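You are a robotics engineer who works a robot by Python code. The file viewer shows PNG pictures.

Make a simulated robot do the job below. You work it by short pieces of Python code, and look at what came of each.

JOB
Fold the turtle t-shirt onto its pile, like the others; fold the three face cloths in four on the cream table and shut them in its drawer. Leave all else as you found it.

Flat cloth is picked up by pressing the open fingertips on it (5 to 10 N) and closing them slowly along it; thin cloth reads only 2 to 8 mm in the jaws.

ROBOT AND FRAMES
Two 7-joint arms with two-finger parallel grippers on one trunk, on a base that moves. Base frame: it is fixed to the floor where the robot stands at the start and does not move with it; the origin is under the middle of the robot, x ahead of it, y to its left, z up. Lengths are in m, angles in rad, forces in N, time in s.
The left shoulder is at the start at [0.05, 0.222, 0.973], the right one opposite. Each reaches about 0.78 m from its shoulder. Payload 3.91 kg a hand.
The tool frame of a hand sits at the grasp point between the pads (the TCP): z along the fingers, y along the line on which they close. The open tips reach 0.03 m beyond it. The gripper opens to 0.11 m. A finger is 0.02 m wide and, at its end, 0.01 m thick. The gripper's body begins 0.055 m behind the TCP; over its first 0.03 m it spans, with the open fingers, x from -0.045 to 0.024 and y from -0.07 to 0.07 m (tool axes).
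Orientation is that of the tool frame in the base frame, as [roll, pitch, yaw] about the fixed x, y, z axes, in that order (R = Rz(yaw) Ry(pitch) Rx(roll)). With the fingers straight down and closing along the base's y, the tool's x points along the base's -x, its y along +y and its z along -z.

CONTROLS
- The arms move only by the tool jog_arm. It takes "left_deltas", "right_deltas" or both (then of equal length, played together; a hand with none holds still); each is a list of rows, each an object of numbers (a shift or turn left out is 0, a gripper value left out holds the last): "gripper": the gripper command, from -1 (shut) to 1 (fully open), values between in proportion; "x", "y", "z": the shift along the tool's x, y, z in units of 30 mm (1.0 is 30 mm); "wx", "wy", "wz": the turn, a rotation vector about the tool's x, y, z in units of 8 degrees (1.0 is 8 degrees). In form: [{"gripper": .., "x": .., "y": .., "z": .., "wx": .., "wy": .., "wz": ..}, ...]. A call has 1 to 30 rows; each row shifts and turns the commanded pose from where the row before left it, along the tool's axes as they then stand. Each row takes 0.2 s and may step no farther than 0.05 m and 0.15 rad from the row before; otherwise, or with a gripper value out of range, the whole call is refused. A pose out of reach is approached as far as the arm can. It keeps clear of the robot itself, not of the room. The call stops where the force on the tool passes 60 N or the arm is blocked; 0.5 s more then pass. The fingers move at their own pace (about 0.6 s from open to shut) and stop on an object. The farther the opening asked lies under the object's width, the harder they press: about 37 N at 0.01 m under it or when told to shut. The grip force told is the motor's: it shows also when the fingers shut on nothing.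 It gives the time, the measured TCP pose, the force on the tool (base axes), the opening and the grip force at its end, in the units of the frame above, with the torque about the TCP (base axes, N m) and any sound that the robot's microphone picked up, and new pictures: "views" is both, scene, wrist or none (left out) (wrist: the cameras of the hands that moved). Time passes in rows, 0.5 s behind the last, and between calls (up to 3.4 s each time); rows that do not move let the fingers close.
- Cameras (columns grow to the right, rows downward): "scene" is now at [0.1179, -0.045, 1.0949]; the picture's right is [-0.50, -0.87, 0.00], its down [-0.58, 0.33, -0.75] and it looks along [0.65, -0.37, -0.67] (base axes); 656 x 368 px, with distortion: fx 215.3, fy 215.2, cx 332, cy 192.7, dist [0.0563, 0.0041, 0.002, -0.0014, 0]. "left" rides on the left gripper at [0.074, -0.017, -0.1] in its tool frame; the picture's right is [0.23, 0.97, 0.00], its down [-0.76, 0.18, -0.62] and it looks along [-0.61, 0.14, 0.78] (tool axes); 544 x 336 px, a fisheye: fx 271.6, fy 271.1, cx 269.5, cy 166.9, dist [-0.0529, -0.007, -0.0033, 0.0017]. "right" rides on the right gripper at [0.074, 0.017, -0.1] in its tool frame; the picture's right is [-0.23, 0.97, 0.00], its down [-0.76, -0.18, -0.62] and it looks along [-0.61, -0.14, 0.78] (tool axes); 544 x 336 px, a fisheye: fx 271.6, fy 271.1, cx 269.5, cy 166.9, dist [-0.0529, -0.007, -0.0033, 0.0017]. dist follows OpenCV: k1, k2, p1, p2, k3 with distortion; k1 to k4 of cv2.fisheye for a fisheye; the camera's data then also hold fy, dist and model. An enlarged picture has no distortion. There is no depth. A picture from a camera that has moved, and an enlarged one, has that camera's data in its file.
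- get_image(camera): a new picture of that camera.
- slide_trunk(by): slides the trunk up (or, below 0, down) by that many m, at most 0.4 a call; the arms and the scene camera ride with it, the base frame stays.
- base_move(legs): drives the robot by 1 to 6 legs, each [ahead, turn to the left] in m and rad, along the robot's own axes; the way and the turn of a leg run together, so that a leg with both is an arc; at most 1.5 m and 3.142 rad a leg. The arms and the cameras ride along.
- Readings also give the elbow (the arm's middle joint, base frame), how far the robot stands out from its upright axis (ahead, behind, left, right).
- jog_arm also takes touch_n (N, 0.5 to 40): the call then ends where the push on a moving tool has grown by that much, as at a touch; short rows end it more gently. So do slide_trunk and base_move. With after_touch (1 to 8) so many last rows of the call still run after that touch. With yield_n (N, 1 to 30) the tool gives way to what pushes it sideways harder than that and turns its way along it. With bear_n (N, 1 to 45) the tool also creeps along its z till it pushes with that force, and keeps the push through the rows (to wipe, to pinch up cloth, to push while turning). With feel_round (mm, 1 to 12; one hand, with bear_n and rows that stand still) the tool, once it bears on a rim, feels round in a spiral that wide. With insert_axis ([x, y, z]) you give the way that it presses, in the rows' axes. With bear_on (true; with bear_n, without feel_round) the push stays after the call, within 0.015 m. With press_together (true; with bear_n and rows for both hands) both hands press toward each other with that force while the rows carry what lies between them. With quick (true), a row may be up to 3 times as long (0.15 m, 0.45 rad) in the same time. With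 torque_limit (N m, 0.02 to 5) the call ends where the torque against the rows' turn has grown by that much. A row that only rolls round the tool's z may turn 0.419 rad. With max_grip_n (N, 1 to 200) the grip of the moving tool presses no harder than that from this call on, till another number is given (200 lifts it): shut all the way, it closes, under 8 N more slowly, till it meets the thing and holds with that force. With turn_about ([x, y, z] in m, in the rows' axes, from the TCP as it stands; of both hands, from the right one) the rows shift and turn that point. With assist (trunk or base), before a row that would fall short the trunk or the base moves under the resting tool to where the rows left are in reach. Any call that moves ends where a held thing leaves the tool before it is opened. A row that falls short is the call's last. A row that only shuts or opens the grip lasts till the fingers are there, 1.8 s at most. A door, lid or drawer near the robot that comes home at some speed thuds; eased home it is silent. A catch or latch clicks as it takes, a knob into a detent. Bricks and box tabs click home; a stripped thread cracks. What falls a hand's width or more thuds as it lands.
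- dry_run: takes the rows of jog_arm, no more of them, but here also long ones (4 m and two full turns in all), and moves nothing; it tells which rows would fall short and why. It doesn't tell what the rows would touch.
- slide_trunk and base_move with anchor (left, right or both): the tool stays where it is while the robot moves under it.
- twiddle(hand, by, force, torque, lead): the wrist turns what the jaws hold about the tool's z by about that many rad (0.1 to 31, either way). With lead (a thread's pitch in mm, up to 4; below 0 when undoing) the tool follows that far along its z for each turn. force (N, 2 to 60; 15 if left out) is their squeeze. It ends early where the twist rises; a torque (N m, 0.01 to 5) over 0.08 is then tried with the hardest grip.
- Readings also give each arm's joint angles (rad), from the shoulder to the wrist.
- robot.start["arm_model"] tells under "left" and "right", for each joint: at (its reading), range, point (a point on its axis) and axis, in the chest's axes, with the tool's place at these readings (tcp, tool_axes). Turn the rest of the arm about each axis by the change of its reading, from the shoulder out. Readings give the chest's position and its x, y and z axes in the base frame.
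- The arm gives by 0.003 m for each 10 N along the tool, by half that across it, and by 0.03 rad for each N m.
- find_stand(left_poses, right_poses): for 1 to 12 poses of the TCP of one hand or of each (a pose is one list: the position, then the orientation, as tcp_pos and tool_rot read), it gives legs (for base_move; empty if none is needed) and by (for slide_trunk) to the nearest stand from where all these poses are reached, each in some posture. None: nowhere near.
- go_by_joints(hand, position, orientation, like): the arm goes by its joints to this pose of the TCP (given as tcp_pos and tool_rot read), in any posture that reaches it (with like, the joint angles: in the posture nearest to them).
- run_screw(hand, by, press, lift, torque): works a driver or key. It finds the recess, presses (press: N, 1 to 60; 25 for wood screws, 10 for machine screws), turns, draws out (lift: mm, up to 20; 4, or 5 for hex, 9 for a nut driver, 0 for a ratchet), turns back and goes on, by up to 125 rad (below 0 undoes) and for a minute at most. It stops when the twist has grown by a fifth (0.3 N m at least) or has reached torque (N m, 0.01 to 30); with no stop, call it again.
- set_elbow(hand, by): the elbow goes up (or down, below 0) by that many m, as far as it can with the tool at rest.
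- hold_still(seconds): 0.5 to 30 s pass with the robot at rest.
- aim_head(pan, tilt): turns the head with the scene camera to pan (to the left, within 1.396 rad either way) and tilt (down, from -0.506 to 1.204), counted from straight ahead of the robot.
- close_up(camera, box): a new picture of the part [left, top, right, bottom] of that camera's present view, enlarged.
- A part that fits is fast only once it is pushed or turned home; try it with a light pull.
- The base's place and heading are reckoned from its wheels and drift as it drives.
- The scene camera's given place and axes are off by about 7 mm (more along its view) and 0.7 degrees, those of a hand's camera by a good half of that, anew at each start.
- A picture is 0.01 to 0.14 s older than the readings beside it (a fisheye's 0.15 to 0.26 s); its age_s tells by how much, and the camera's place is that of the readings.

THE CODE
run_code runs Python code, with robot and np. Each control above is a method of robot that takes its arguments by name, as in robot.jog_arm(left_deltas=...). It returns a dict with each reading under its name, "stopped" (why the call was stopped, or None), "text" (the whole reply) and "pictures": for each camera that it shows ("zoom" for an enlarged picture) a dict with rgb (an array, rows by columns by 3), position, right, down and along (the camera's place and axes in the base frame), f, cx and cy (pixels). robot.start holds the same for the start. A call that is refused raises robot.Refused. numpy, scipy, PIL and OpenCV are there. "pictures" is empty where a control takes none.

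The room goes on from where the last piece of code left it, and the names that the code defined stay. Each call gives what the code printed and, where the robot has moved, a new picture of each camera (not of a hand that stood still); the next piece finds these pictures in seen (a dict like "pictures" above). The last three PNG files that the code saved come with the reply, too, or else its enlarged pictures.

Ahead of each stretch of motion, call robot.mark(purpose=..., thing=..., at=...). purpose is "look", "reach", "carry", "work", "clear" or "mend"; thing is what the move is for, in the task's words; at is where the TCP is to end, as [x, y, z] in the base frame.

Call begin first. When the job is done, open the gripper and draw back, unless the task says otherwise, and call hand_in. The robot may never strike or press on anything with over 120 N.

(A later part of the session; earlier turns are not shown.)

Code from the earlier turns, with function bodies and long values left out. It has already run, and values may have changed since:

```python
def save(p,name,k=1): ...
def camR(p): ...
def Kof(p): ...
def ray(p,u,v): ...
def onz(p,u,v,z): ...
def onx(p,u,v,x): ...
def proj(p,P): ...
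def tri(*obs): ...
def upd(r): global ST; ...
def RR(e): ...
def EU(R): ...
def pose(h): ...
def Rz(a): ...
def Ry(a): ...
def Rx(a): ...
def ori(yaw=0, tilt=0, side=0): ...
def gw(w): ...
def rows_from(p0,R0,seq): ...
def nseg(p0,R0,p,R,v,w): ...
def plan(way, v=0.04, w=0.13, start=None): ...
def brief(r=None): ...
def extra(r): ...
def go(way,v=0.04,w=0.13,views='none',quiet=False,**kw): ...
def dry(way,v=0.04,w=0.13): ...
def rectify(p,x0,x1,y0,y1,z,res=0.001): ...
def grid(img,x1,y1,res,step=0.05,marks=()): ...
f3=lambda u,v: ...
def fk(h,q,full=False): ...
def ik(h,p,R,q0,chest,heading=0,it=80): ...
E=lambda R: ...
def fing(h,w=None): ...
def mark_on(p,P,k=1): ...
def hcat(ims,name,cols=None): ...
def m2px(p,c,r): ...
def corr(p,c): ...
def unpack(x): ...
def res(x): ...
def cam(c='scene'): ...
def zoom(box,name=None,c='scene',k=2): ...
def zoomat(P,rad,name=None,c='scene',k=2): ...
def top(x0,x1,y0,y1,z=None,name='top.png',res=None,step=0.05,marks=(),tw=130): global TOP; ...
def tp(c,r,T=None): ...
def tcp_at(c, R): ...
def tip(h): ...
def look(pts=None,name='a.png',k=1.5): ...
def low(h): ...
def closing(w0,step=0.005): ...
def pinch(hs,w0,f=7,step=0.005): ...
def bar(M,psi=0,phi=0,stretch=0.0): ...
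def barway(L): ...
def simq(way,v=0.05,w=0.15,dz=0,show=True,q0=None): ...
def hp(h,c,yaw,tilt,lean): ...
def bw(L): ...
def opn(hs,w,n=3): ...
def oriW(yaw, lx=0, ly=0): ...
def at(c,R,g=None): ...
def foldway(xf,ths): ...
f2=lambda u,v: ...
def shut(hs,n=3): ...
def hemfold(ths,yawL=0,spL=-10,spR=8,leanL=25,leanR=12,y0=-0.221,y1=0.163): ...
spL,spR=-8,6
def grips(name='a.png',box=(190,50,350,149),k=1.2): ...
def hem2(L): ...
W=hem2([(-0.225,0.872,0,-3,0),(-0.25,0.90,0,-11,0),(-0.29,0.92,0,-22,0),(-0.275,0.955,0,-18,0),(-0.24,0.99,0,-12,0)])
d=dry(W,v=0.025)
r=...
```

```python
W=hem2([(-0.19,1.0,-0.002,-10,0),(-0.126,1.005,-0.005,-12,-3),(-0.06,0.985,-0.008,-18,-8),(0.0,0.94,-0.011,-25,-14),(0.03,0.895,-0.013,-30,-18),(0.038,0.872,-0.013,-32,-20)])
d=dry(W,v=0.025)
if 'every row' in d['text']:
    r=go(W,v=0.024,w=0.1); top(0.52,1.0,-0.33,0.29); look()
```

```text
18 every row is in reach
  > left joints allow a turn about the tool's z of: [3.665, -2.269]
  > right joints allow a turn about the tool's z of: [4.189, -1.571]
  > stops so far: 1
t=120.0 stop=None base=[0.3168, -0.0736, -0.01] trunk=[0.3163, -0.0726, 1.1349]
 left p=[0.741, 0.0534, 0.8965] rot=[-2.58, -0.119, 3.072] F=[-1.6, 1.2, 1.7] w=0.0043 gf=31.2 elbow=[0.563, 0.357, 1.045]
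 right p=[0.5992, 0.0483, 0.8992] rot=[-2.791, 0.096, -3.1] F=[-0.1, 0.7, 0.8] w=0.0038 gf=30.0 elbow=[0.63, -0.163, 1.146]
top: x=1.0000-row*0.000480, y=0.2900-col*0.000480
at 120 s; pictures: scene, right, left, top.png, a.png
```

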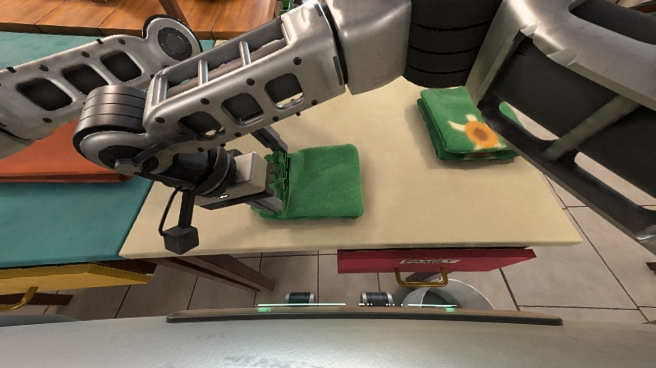

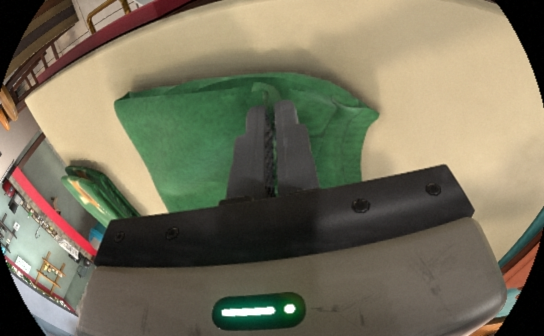

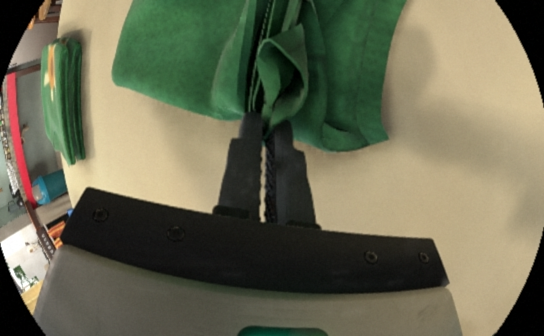

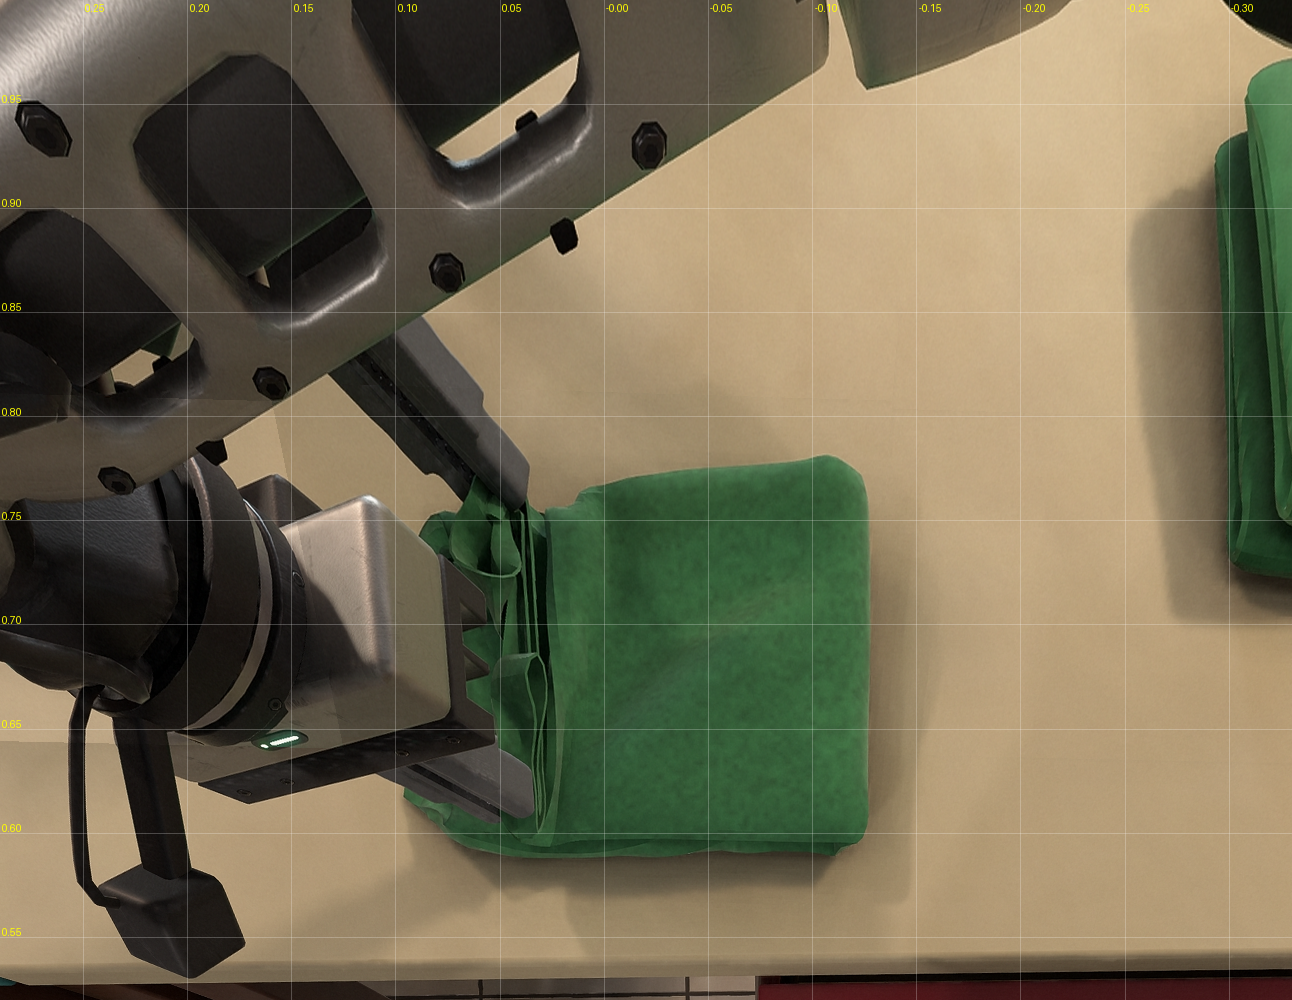

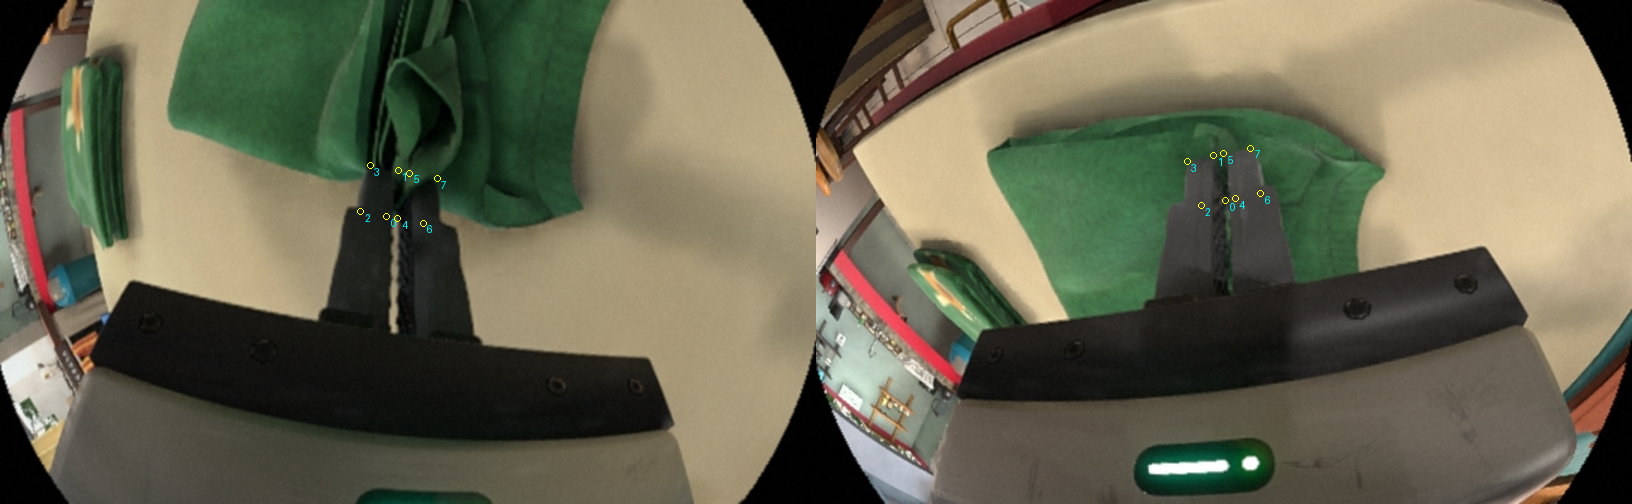

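```python
W1=hem2([(0.047,0.860,-0.013,-32,-18)])
W2=hem2([(0.07,0.862,-0.013,-20,-4),(0.092,0.868,-0.013,-12,6),(0.097,0.90,-0.013,-10,8)])
d=dry({h:W1[h]+W2[h] for h in W1},v=0.02)
if 'every row' in d['text']:
    r=go(W1,v=0.012,quiet=True)
    robot.mark(purpose='clear',thing='turtle t-shirt: hem',at=[0.74,0.1,0.93])
    r=opn(['left','right'],0.02,2)
    r=go(W2,v=[0.012,0.012,0.02]); 
    W={'left':[at([0.78,0.20,0.95],oriW(0,0,0))],'right':[at([0.66,-0.19,0.94],oriW(0,0,20),gw(0.05))]}
    r=go(W); top(0.52,0.9,-0.24,0.2,step=0.025)
```

```text
7 every row is in reach
  > left joints allow a turn about the tool's z of: [3.665, -2.269]
  > right joints allow a turn about the tool's z of: [4.189, -1.571]
  > stops so far: 1
  > left joints allow a turn about the tool's z of: [3.84, -2.094]
  > right joints allow a turn about the tool's z of: [4.538, -1.745]
  > stops so far: 1
t=127.9 stop=None base=[0.3168, -0.0736, -0.01] trunk=[0.3164, -0.0725, 1.1333]
 left p=[0.7416, 0.102, 0.9289] rot=[-2.962, -0.133, 3.121] F=[-0.7, 2.6, -0.5] w=0.0203 gf=0.1 elbow=[0.581, 0.353, 1.079]
 right p=[0.6006, 0.0928, 0.9302] rot=[2.997, 0.106, 3.128] F=[-1.2, 1.2, 0.1] w=0.0197 gf=0.1 elbow=[0.65, -0.214, 1.139]
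  > left joints allow a turn about the tool's z of: [3.665, -2.269]
  > right joints allow a turn about the tool's z of: [4.887, -1.047]
  > stops so far: 1
t=130.0 stop=None base=[0.3168, -0.0735, -0.01] trunk=[0.3165, -0.0722, 1.1328]
 left p=[0.78, 0.2008, 0.9803] rot=[-3.138, -0.007, 3.14] F=[1.0, 1.6, 0.3] w=0.0203 gf=0.0 elbow=[0.56, 0.3781, 1.115]
 right p=[0.66, -0.2003, 0.9675] rot=[2.789, -0.002, 3.142] F=[-2.5, 0.3, 0.8] w=0.0497 gf=0.0 elbow=[0.546, -0.531, 1.127]
top: x=0.9000-row*0.000380, y=0.2000-col*0.000380
at 130 s; pictures: scene, right, left, top.png
```

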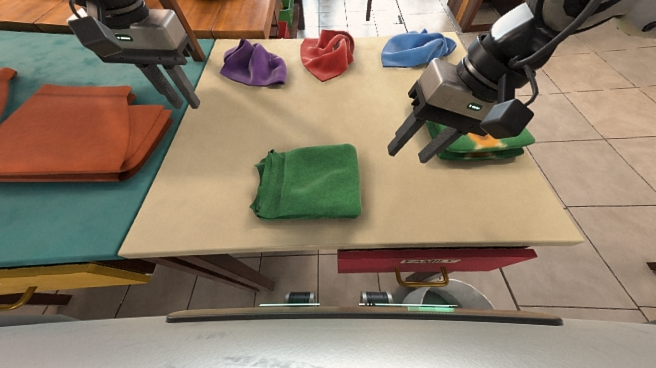

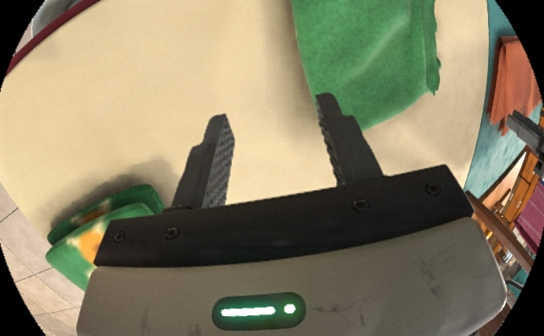

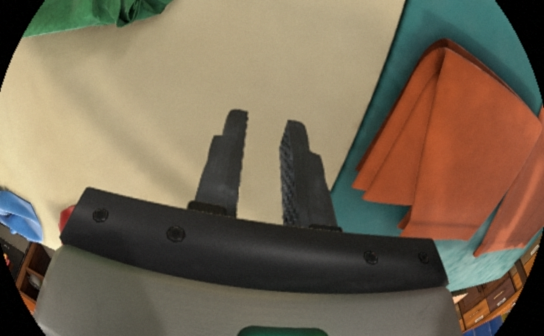

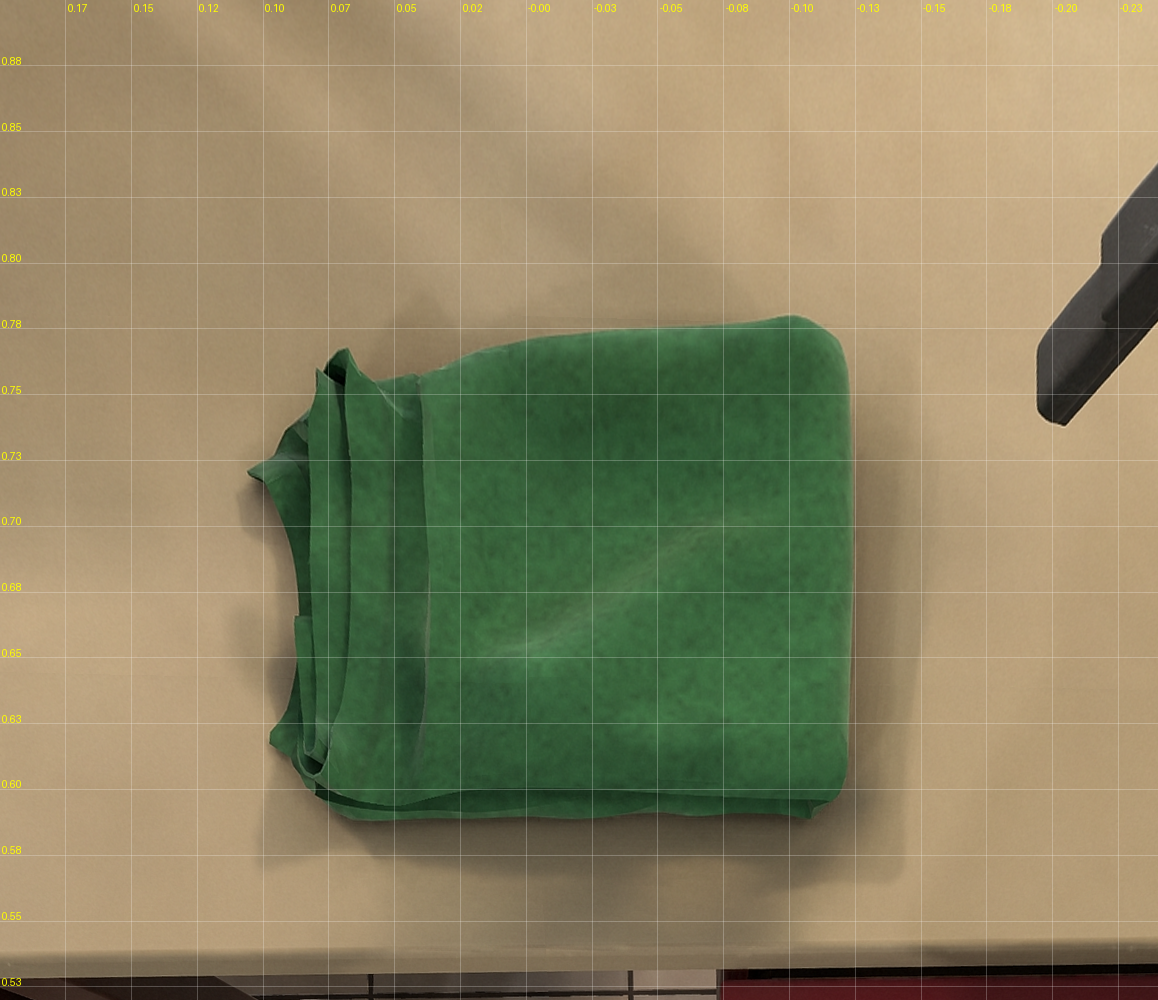

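```python
def low_at(c,R,w,g=None):
    # TCP for which the outer corner of the lower fingertip is at c
    s=-np.sign(R[2,1]); return (np.array(c,float)-R@np.array([0,s*(w/2+0.009),0.03]),R,g)
Rg=oriW(-180,0,55); wg=0.05
robot.mark(purpose='reach',thing='folded turtle t-shirt, its folded end',at=[0.675,-0.13,0.885])
W={'left':[at([0.73,0.10,0.92],oriW(0,0,-10)),at([0.68,0.0,0.885],oriW(0,0,-20)),at([0.677,-0.005,0.853],oriW(0,0,-20),gw(0.015))],
   'right':[at([0.67,-0.17,0.93],oriW(-90,0,30)),low_at([0.675,-0.15,0.865],Rg,wg),low_at([0.675,-0.138,0.843],Rg,wg)]}
pg=W['right'][-1][0]
N={'left':[at([0.677,0.0,0.90],oriW(0,0,-20))]+[at([0.72,0.2,0.97],oriW(0,0,0))]*4,'right':[(pg+[0,0.03,0],Rg),at([0.68,-0.03,1.02],oriW(-180,0,20)),at([0.78,-0.17,1.12],oriW(-135,10,0)),at([0.915,-0.375,1.11],oriW(-86,25,0)),at([0.737,-0.388,0.897],oriW(-86,50,0))]}
d=dry({h:W[h]+N[h] for h in W},v=0.12,w=0.4)
d=dry(W,v=0.04,w=0.145)
```

```text
22 every row is in reach
24 every row is in reach
at 130 s; pictures: scene
```

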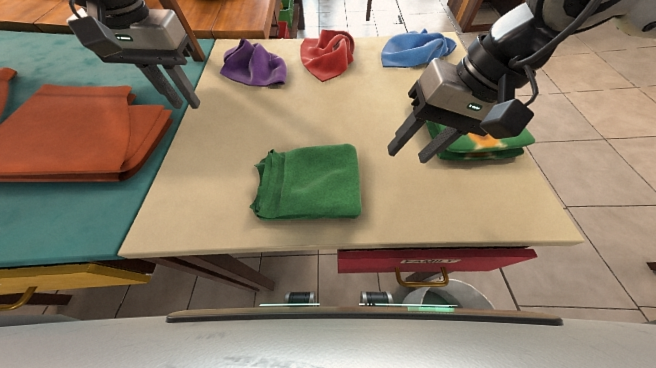

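```python
r=go(W,v=[0.04,0.035,0.012],w=0.145)
z1=zoom([170,20,380,150],'a.png',c='right',k=1.5); zoomat([0.675,-0.12,0.86],0.1,'b.png')
```

```text
> left joints allow a turn about the tool's z of: [4.189, -1.745]
  > right joints allow a turn about the tool's z of: [3.665, -3.665]
  > stops so far: 1
t=135.7 stop=None base=[0.3168, -0.0735, -0.01] trunk=[0.316, -0.0724, 1.1342]
 left p=[0.6784, 0.0054, 0.8829] rot=[-2.796, 0.009, -3.138] F=[-0.3, 3.8, 12.3] w=0.0151 gf=0.0 elbow=[0.579, 0.34, 1.041]
 right p=[0.6741, -0.1429, 0.8882] rot=[-2.185, -0.002, 0.002] F=[-2.2, 2.5, 0.8] w=0.0497 gf=0.1 elbow=[0.528, -0.536, 1.072]
at 136 s; pictures: scene, right, left, a.png, b.png
```

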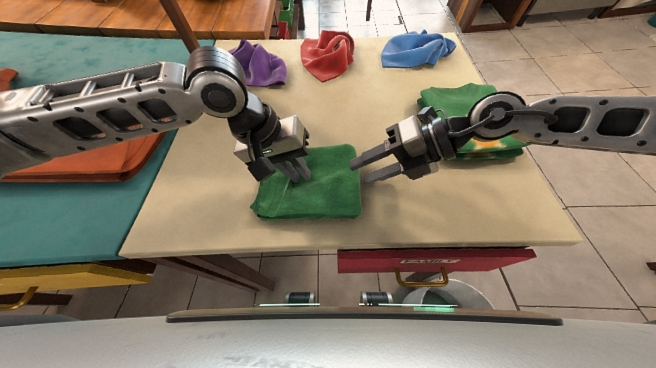

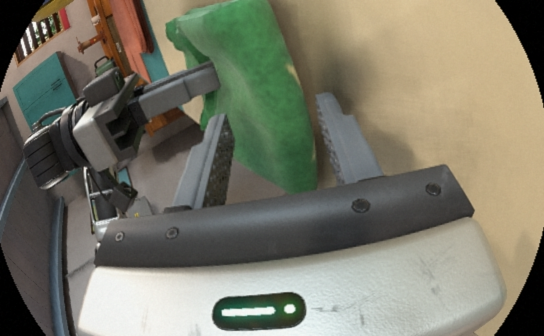

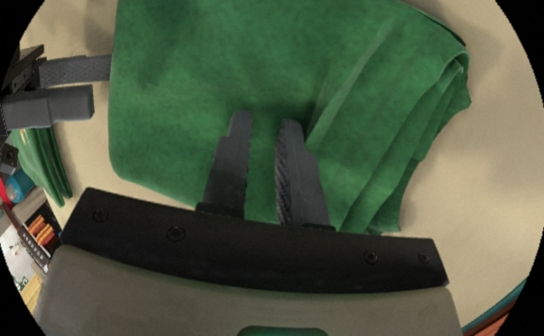

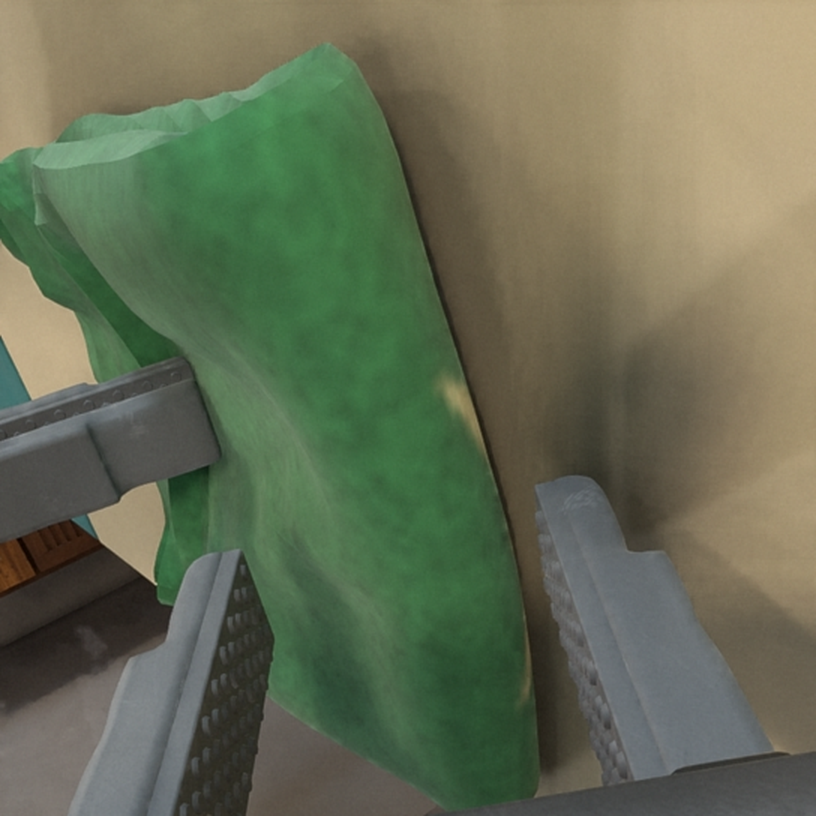

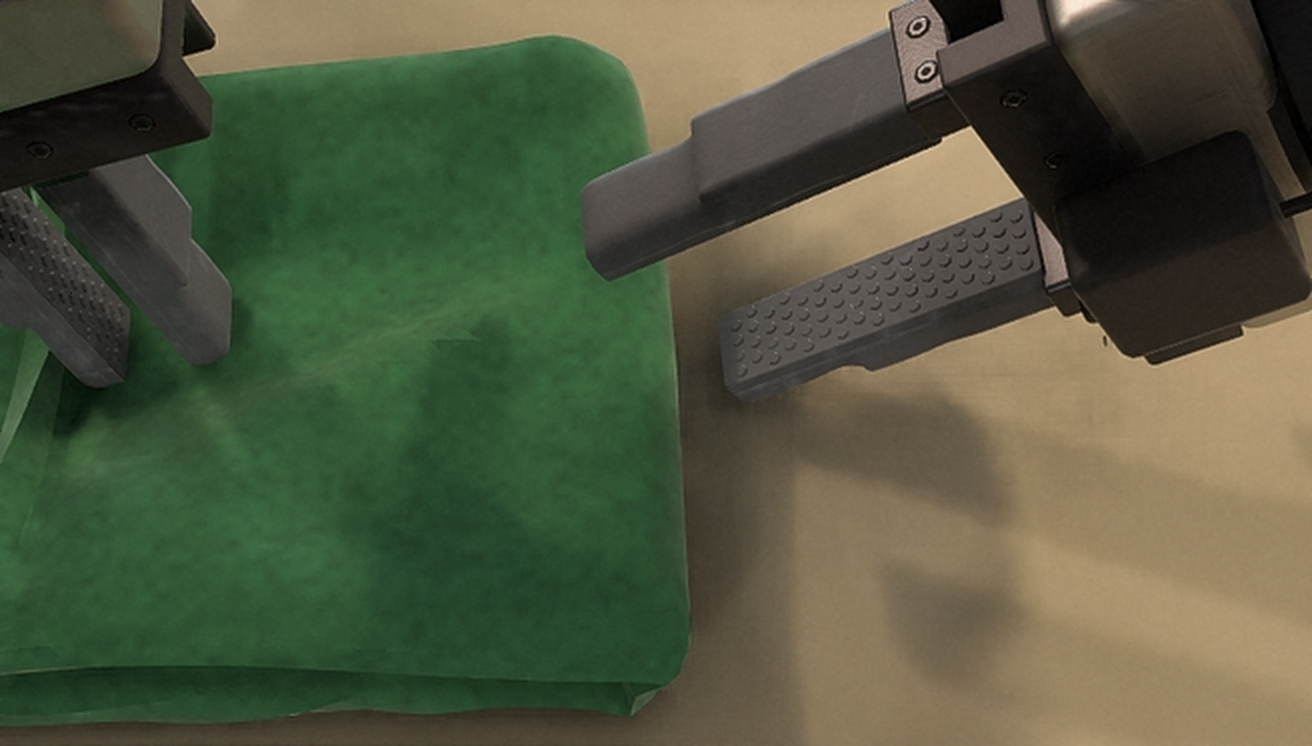

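```python
r=go({'right':[low_at([0.675,-0.134,0.8402],Rg,wg),low_at([0.675,-0.104,0.8402],Rg,wg)]},v=0.006)
z1=zoom([170,20,380,170],'a.png',c='right',k=1.5); zoomat([0.675,-0.12,0.86],0.1,'b.png')
```

```text
> right joints allow a turn about the tool's z of: [4.014, -3.84]
  > stops so far: 1
t=137.3 stop=None base=[0.3168, -0.0735, -0.01] trunk=[0.316, -0.0724, 1.1335]
 left p=[0.6784, 0.0055, 0.8829] rot=[-2.798, 0.01, -3.138] F=[0.0, 4.5, 11.8] w=0.0151 gf=0.0 elbow=[0.579, 0.34, 1.041]
 right p=[0.6762, -0.1093, 0.8854] rot=[-2.187, -0.003, 0.0] F=[-1.5, 1.0, 1.6] w=0.0497 gf=0.1 elbow=[0.556, -0.515, 1.073]
at 137 s; pictures: scene, right, a.png, b.png
```

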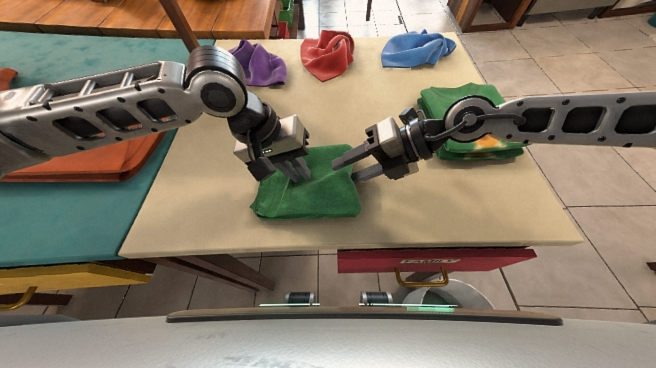

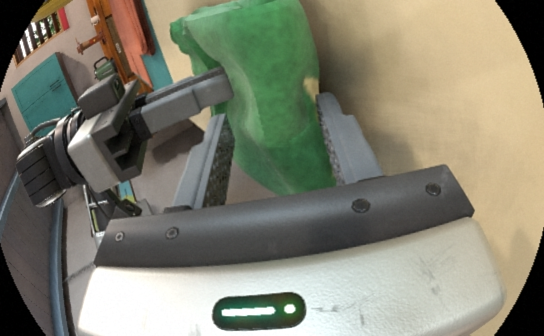

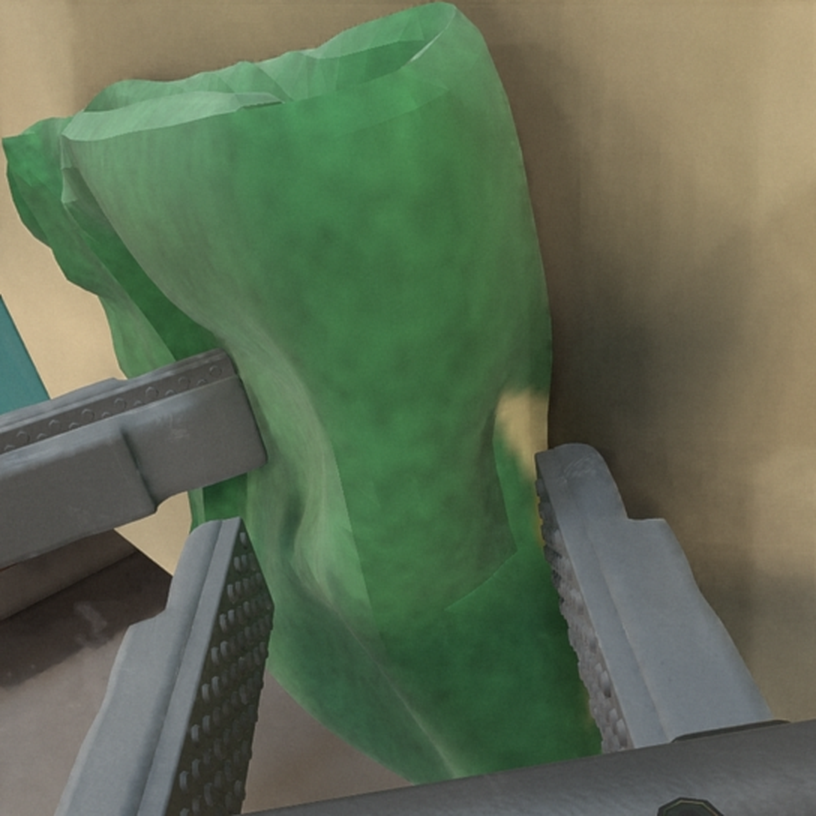

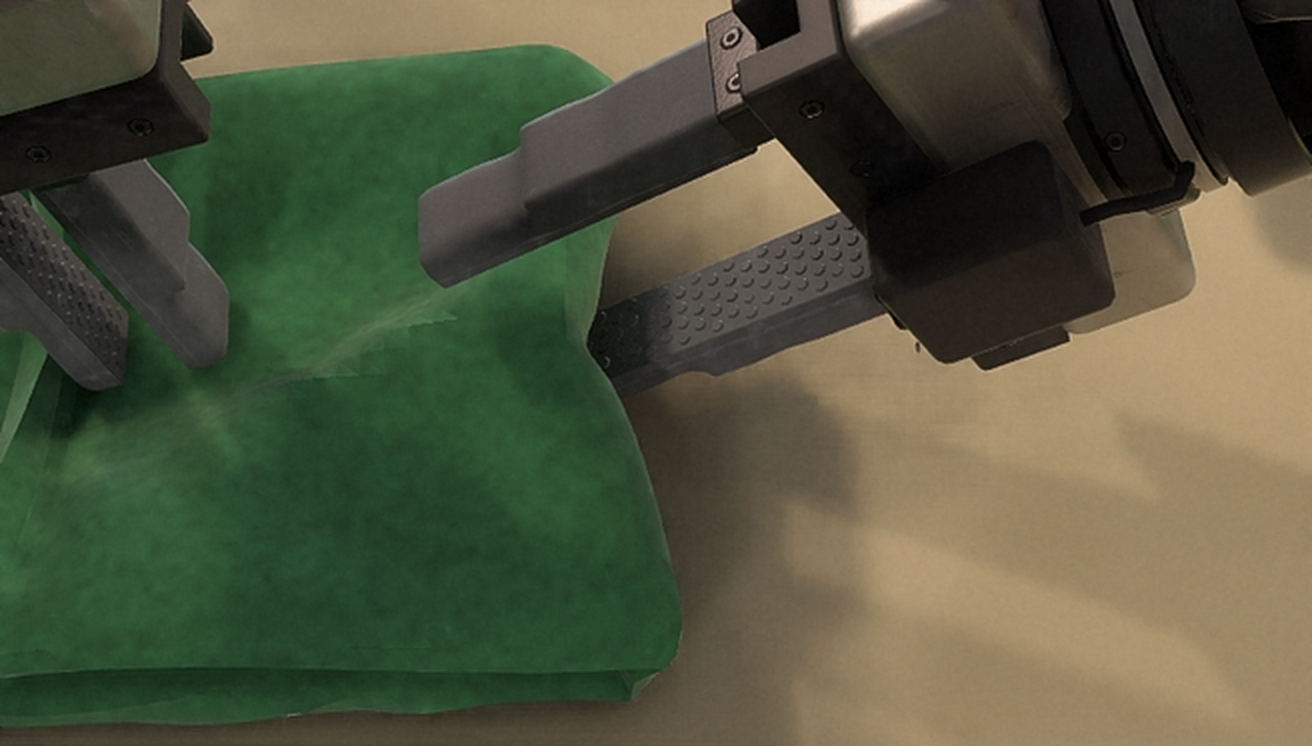

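```python
r=upd(robot.jog_arm(right_deltas=closing(0.05,0.006))); brief(r)
z1=zoom([170,20,380,170],'a.png',c='right',k=1.5); zoomat([0.675,-0.10,0.86],0.1,'b.png')
```

```text
t=145.3 stop=None base=[0.3168, -0.0736, -0.01] trunk=[0.316, -0.0724, 1.1335]
 left p=[0.6784, 0.0055, 0.883] rot=[-2.798, 0.01, -3.138] F=[0.1, 4.4, 11.4] w=0.0151 gf=0.0 elbow=[0.579, 0.34, 1.041]
 right p=[0.6757, -0.1094, 0.8848] rot=[-2.178, 0.002, 0.0] F=[-1.2, 1.5, 1.8] w=0.0073 gf=11.7 elbow=[0.554, -0.515, 1.071]
at 145 s; pictures: scene, right, a.png, b.png
```

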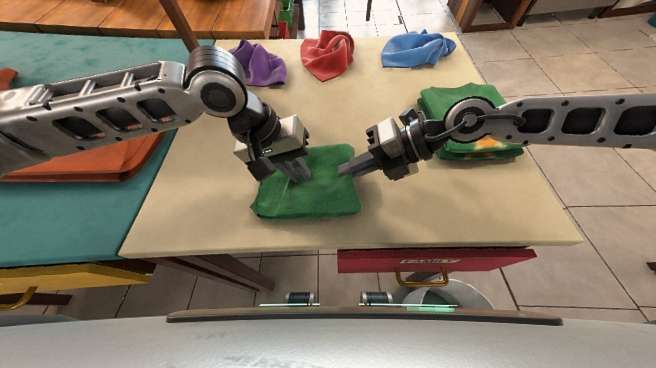

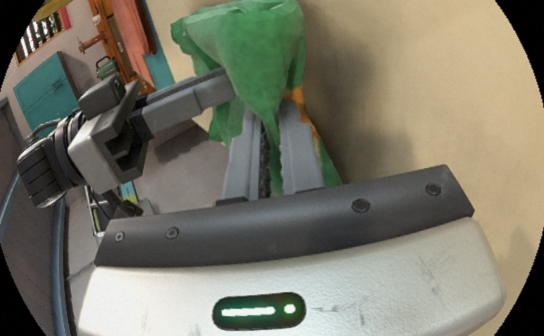

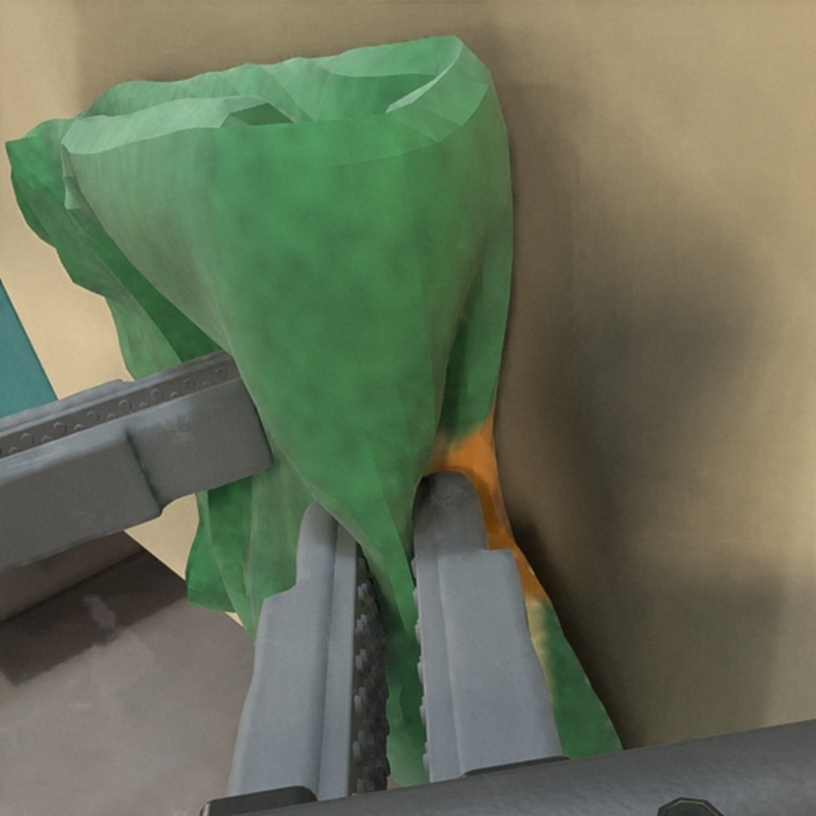

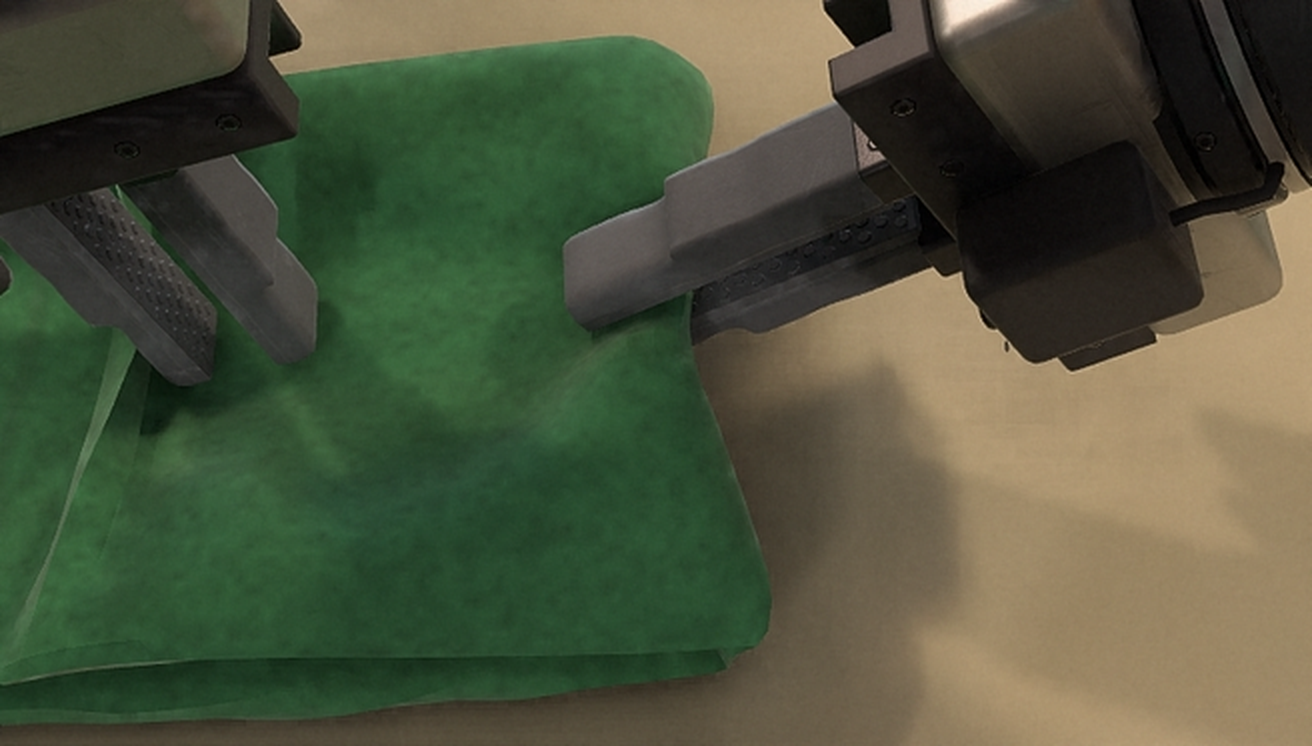

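```python
robot.mark(purpose='carry',thing='folded turtle t-shirt to its pile',at=[0.72,-0.388,0.915])
pr,Rr=pose('right')
W={'left':[at([0.678,0.005,0.895],oriW(0,0,-20)),at([0.69,0.11,0.96],oriW(0,0,-12)),at([0.70,0.19,0.99],oriW(0,0,-5)),at([0.72,0.23,1.0],oriW(0,0,0)),at([0.72,0.23,1.0],oriW(0,0,0)),at([0.72,0.23,1.0],oriW(0,0,0))],
   'right':[(pr,Rr),at([0.676,-0.075,0.92],oriW(-180,0,45)),at([0.68,-0.04,1.0],oriW(-180,0,22)),at([0.71,-0.05,1.07],oriW(-168,3,6)),at([0.80,-0.19,1.10],oriW(-128,12,0)),at([0.918,-0.374,1.10],oriW(-86,18,0))]}
d=dry(W,v=0.05,w=0.2)
if 'every row' in d['text']:
    r=go(W,v=0.025,w=0.09); r=upd(robot.hold_still(seconds=0.5)); zoomat([0.9,-0.38,0.96],0.13,'a.png')
```

```text
18 every row is in reach
  > left joints allow a turn about the tool's z of: [3.665, -2.094]
  > right joints allow a turn about the tool's z of: [3.665, -2.269]
  > stops so far: 1
  > left joints allow a turn about the tool's z of: [3.665, -2.094]
  > right joints allow a turn about the tool's z of: [4.189, -1.745]
  > stops so far: 1
t=153.3 stop=None base=[0.3168, -0.0735, -0.01] trunk=[0.3164, -0.0724, 1.1335]
 left p=[0.7201, 0.2297, 1.0259] rot=[3.14, -0.005, 3.142] F=[-0.6, 1.5, 1.6] w=0.0154 gf=0.0 elbow=[0.514, 0.41, 1.127]
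 right p=[0.9078, -0.3736, 1.1302] rot=[2.829, 0.025, 1.635] F=[-2.0, -0.9, -0.4] w=0.0070 gf=10.8 elbow=[0.589, -0.466, 1.228]
at 154 s; pictures: scene, right, left, a.png
```

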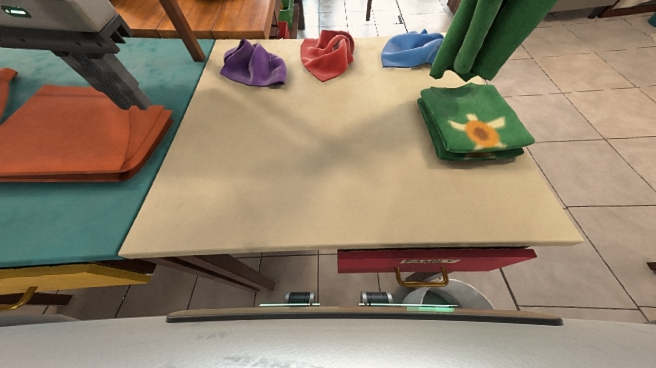

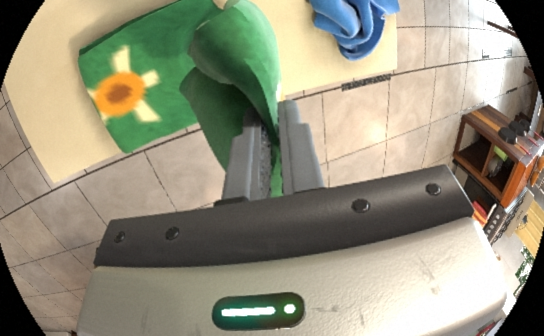

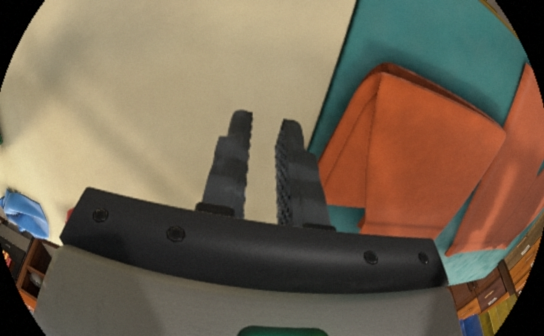

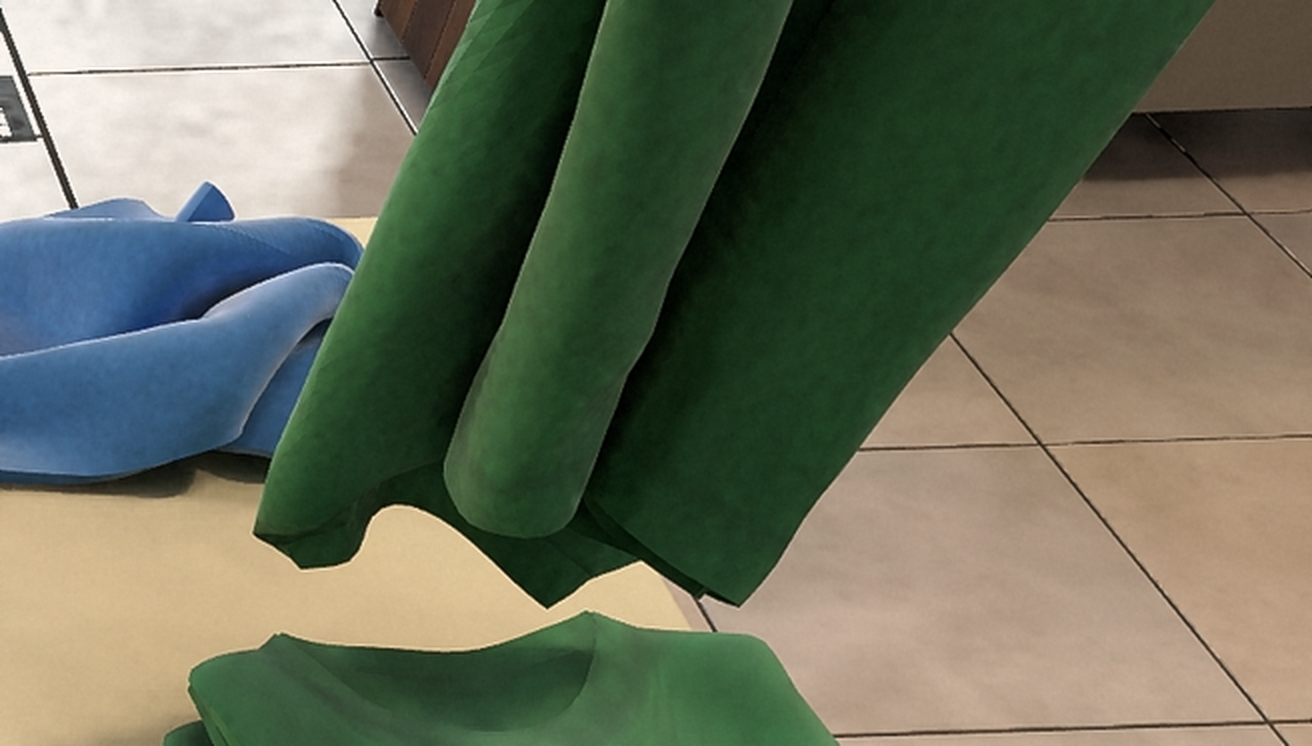

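```python
z1=zoom([130,0,380,200],'a.png',c='right',k=1.5)
robot.mark(purpose='look',thing='hanging turtle t-shirt',at=[0.908,-0.374,1.13])
r=upd(robot.aim_head(pan=-0.15,tilt=0.85))
zoomat([0.9,-0.38,1.0],0.15,'b.png')
```

```text
at 156 s; pictures: scene, a.png, b.png
```

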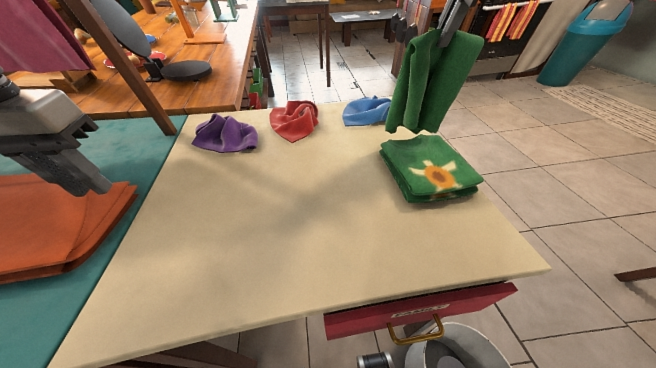

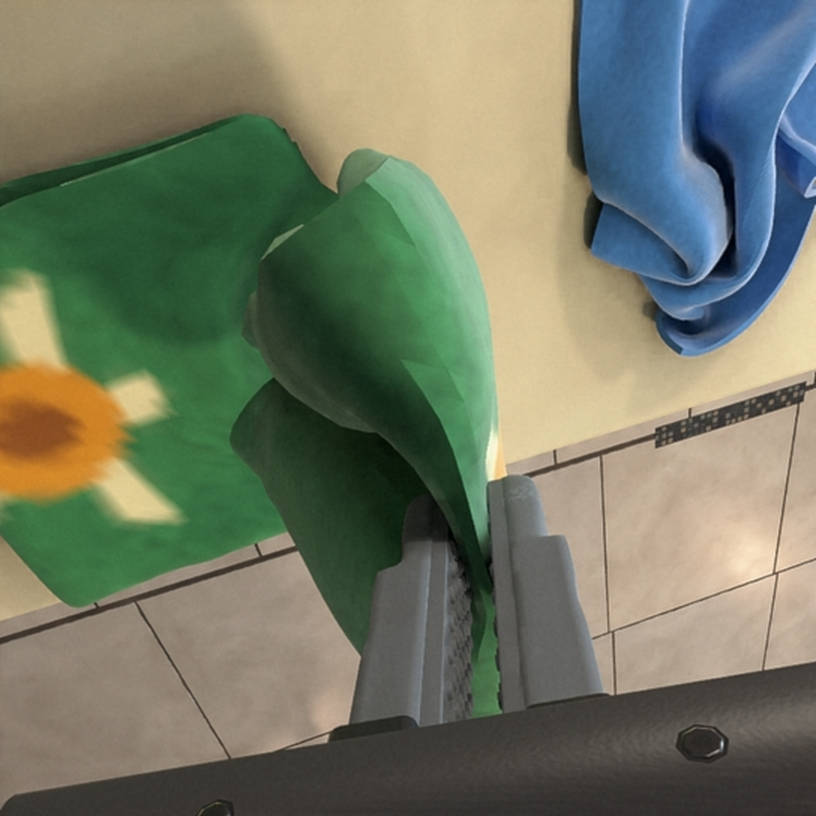

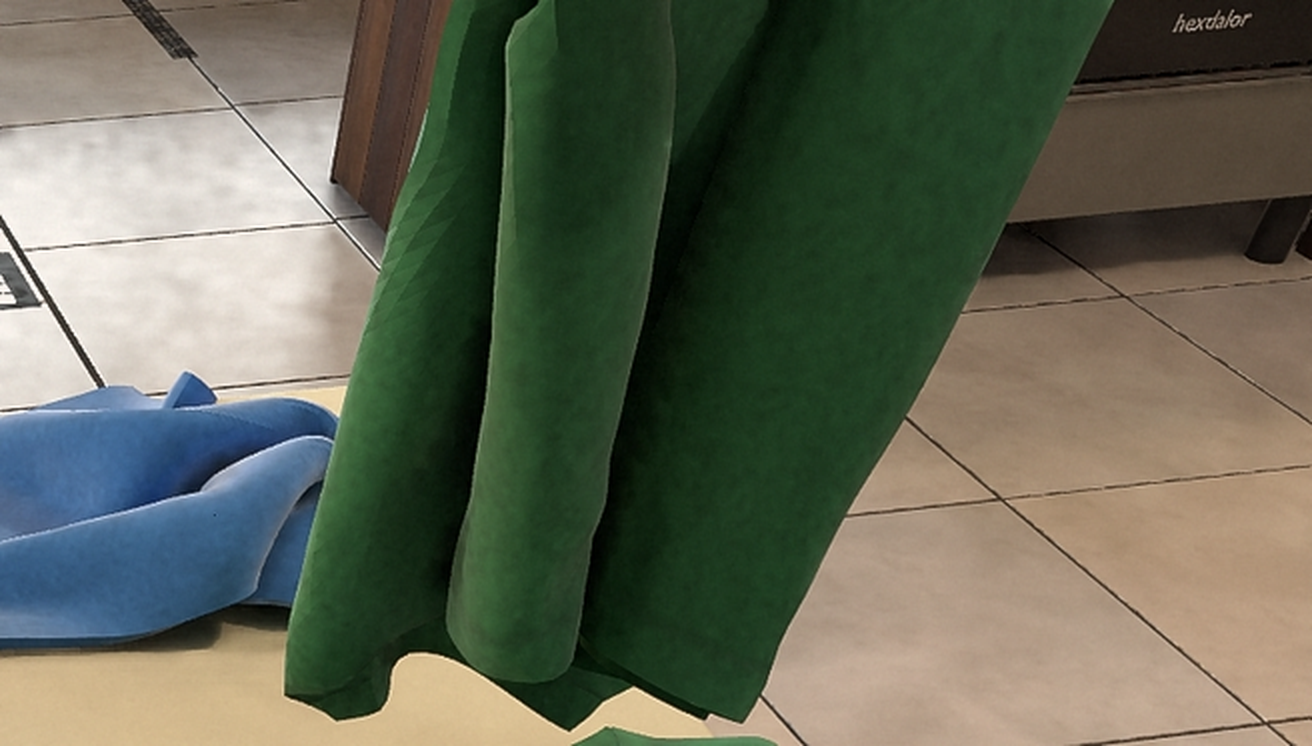

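```python
z2=zoom([330,10,530,140],'a.png')
pl_=cam('left'); print(proj(pl_,[[0.9,-0.37,1.0],[0.9,-0.37,0.9]]))
```

```text
[[-46.431  174.9961]
 [-25.5799 145.247 ]]
at 156 s; pictures: a.png
```

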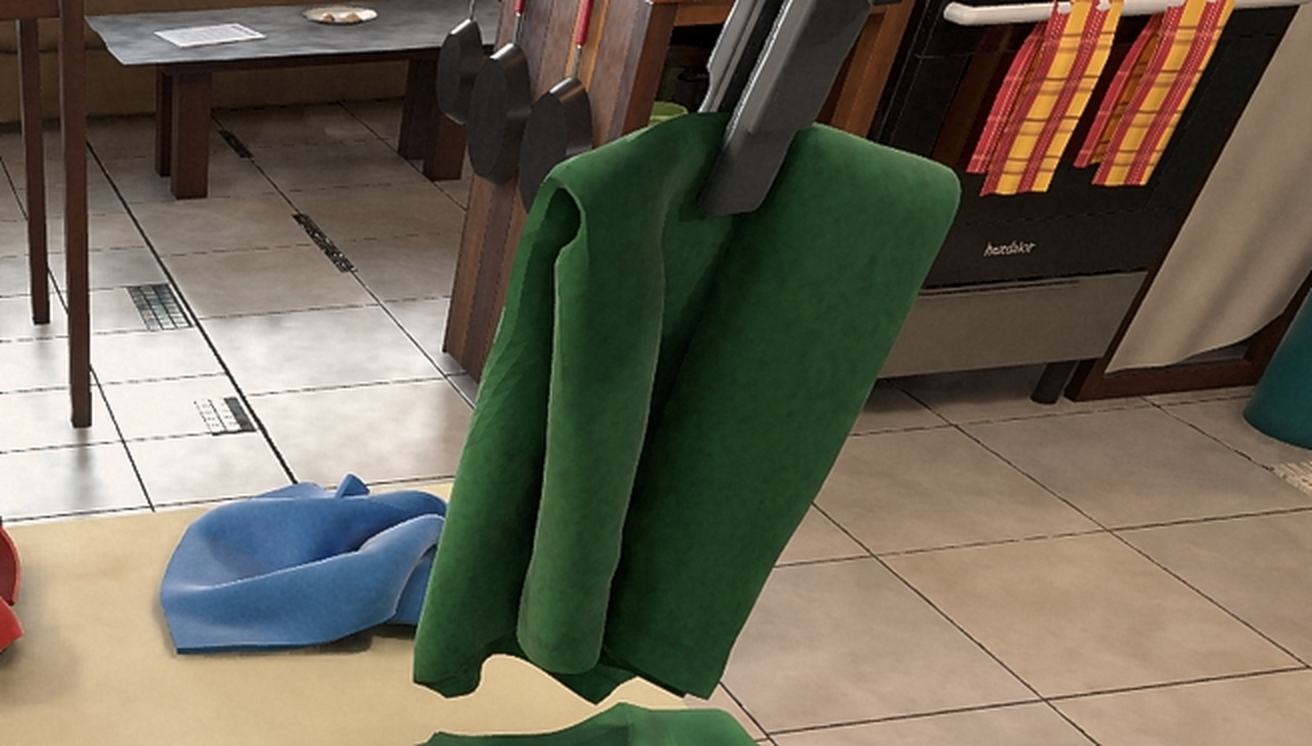

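```python
print(tip('right'))
for z in(0.895,0.905,0.915):
    print(z,[np.round(onz(z2,*f2(*uv),z)[:2],3) for uv in[(415,680),(455,697),(487,657),(598,703),(635,678),(520,640),(565,672),(603,655),(608,648),(710,698)]])
print(onx(z2,*f2(550,185),0.905),onx(z2,*f2(960,185),0.905),onx(z2,*f2(815,125),0.91))
for uv in[(362,150),(262,262),(248,320),(232,437),(275,380)]:
    print(uv,[np.round(onz(z1,uv[0]/1.5,uv[1]/1.5,z),3) for z in(0.90,1.09)])
```

```text
[ 0.917  -0.3737  1.1019]
0.895 [array([ 0.951, -0.312]), array([ 0.934, -0.326]), array([ 0.964, -0.353]), array([ 0.917, -0.39 ]), array([ 0.934, -0.416]), array([ 0.976, -0.375]), array([ 0.945, -0.385]), array([ 0.956, -0.409]), array([ 0.961, -0.415]), array([ 0.911, -0.443])]
0.905 [array([ 0.937, -0.305]), array([ 0.92 , -0.319]), array([ 0.949, -0.345]), array([ 0.903, -0.381]), array([ 0.919, -0.406]), array([ 0.961, -0.366]), array([ 0.93 , -0.377]), array([ 0.941, -0.4  ]), array([ 0.946, -0.405]), array([ 0.898, -0.433])]
0.915 [array([ 0.922, -0.299]), array([ 0.905, -0.312]), array([ 0.934, -0.337]), array([ 0.889, -0.372]), array([ 0.905, -0.397]), array([ 0.945, -0.358]), array([ 0.916, -0.368]), array([ 0.926, -0.39 ]), array([ 0.931, -0.395]), array([ 0.884, -0.422])]
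[ 0.905  -0.3054  1.1112] [ 0.905  -0.457   1.1026] [ 0.91   -0.3976  1.1219]
(362, 150) [array([ 0.947, -0.309,  0.9  ]), array([ 0.91 , -0.304,  1.09 ])]
(262, 262) [array([ 0.895, -0.339,  0.9  ]), array([ 0.888, -0.316,  1.09 ])]
(248, 320) [array([ 0.882, -0.358,  0.9  ]), array([ 0.882, -0.325,  1.09 ])]
(232, 437) [array([ 0.856, -0.405,  0.9  ]), array([ 0.871, -0.345,  1.09 ])]
(275, 380) [array([ 0.884, -0.385,  0.9  ]), array([ 0.883, -0.336,  1.09 ])]
at 156 s; pictures: none, as the robot has not moved
```

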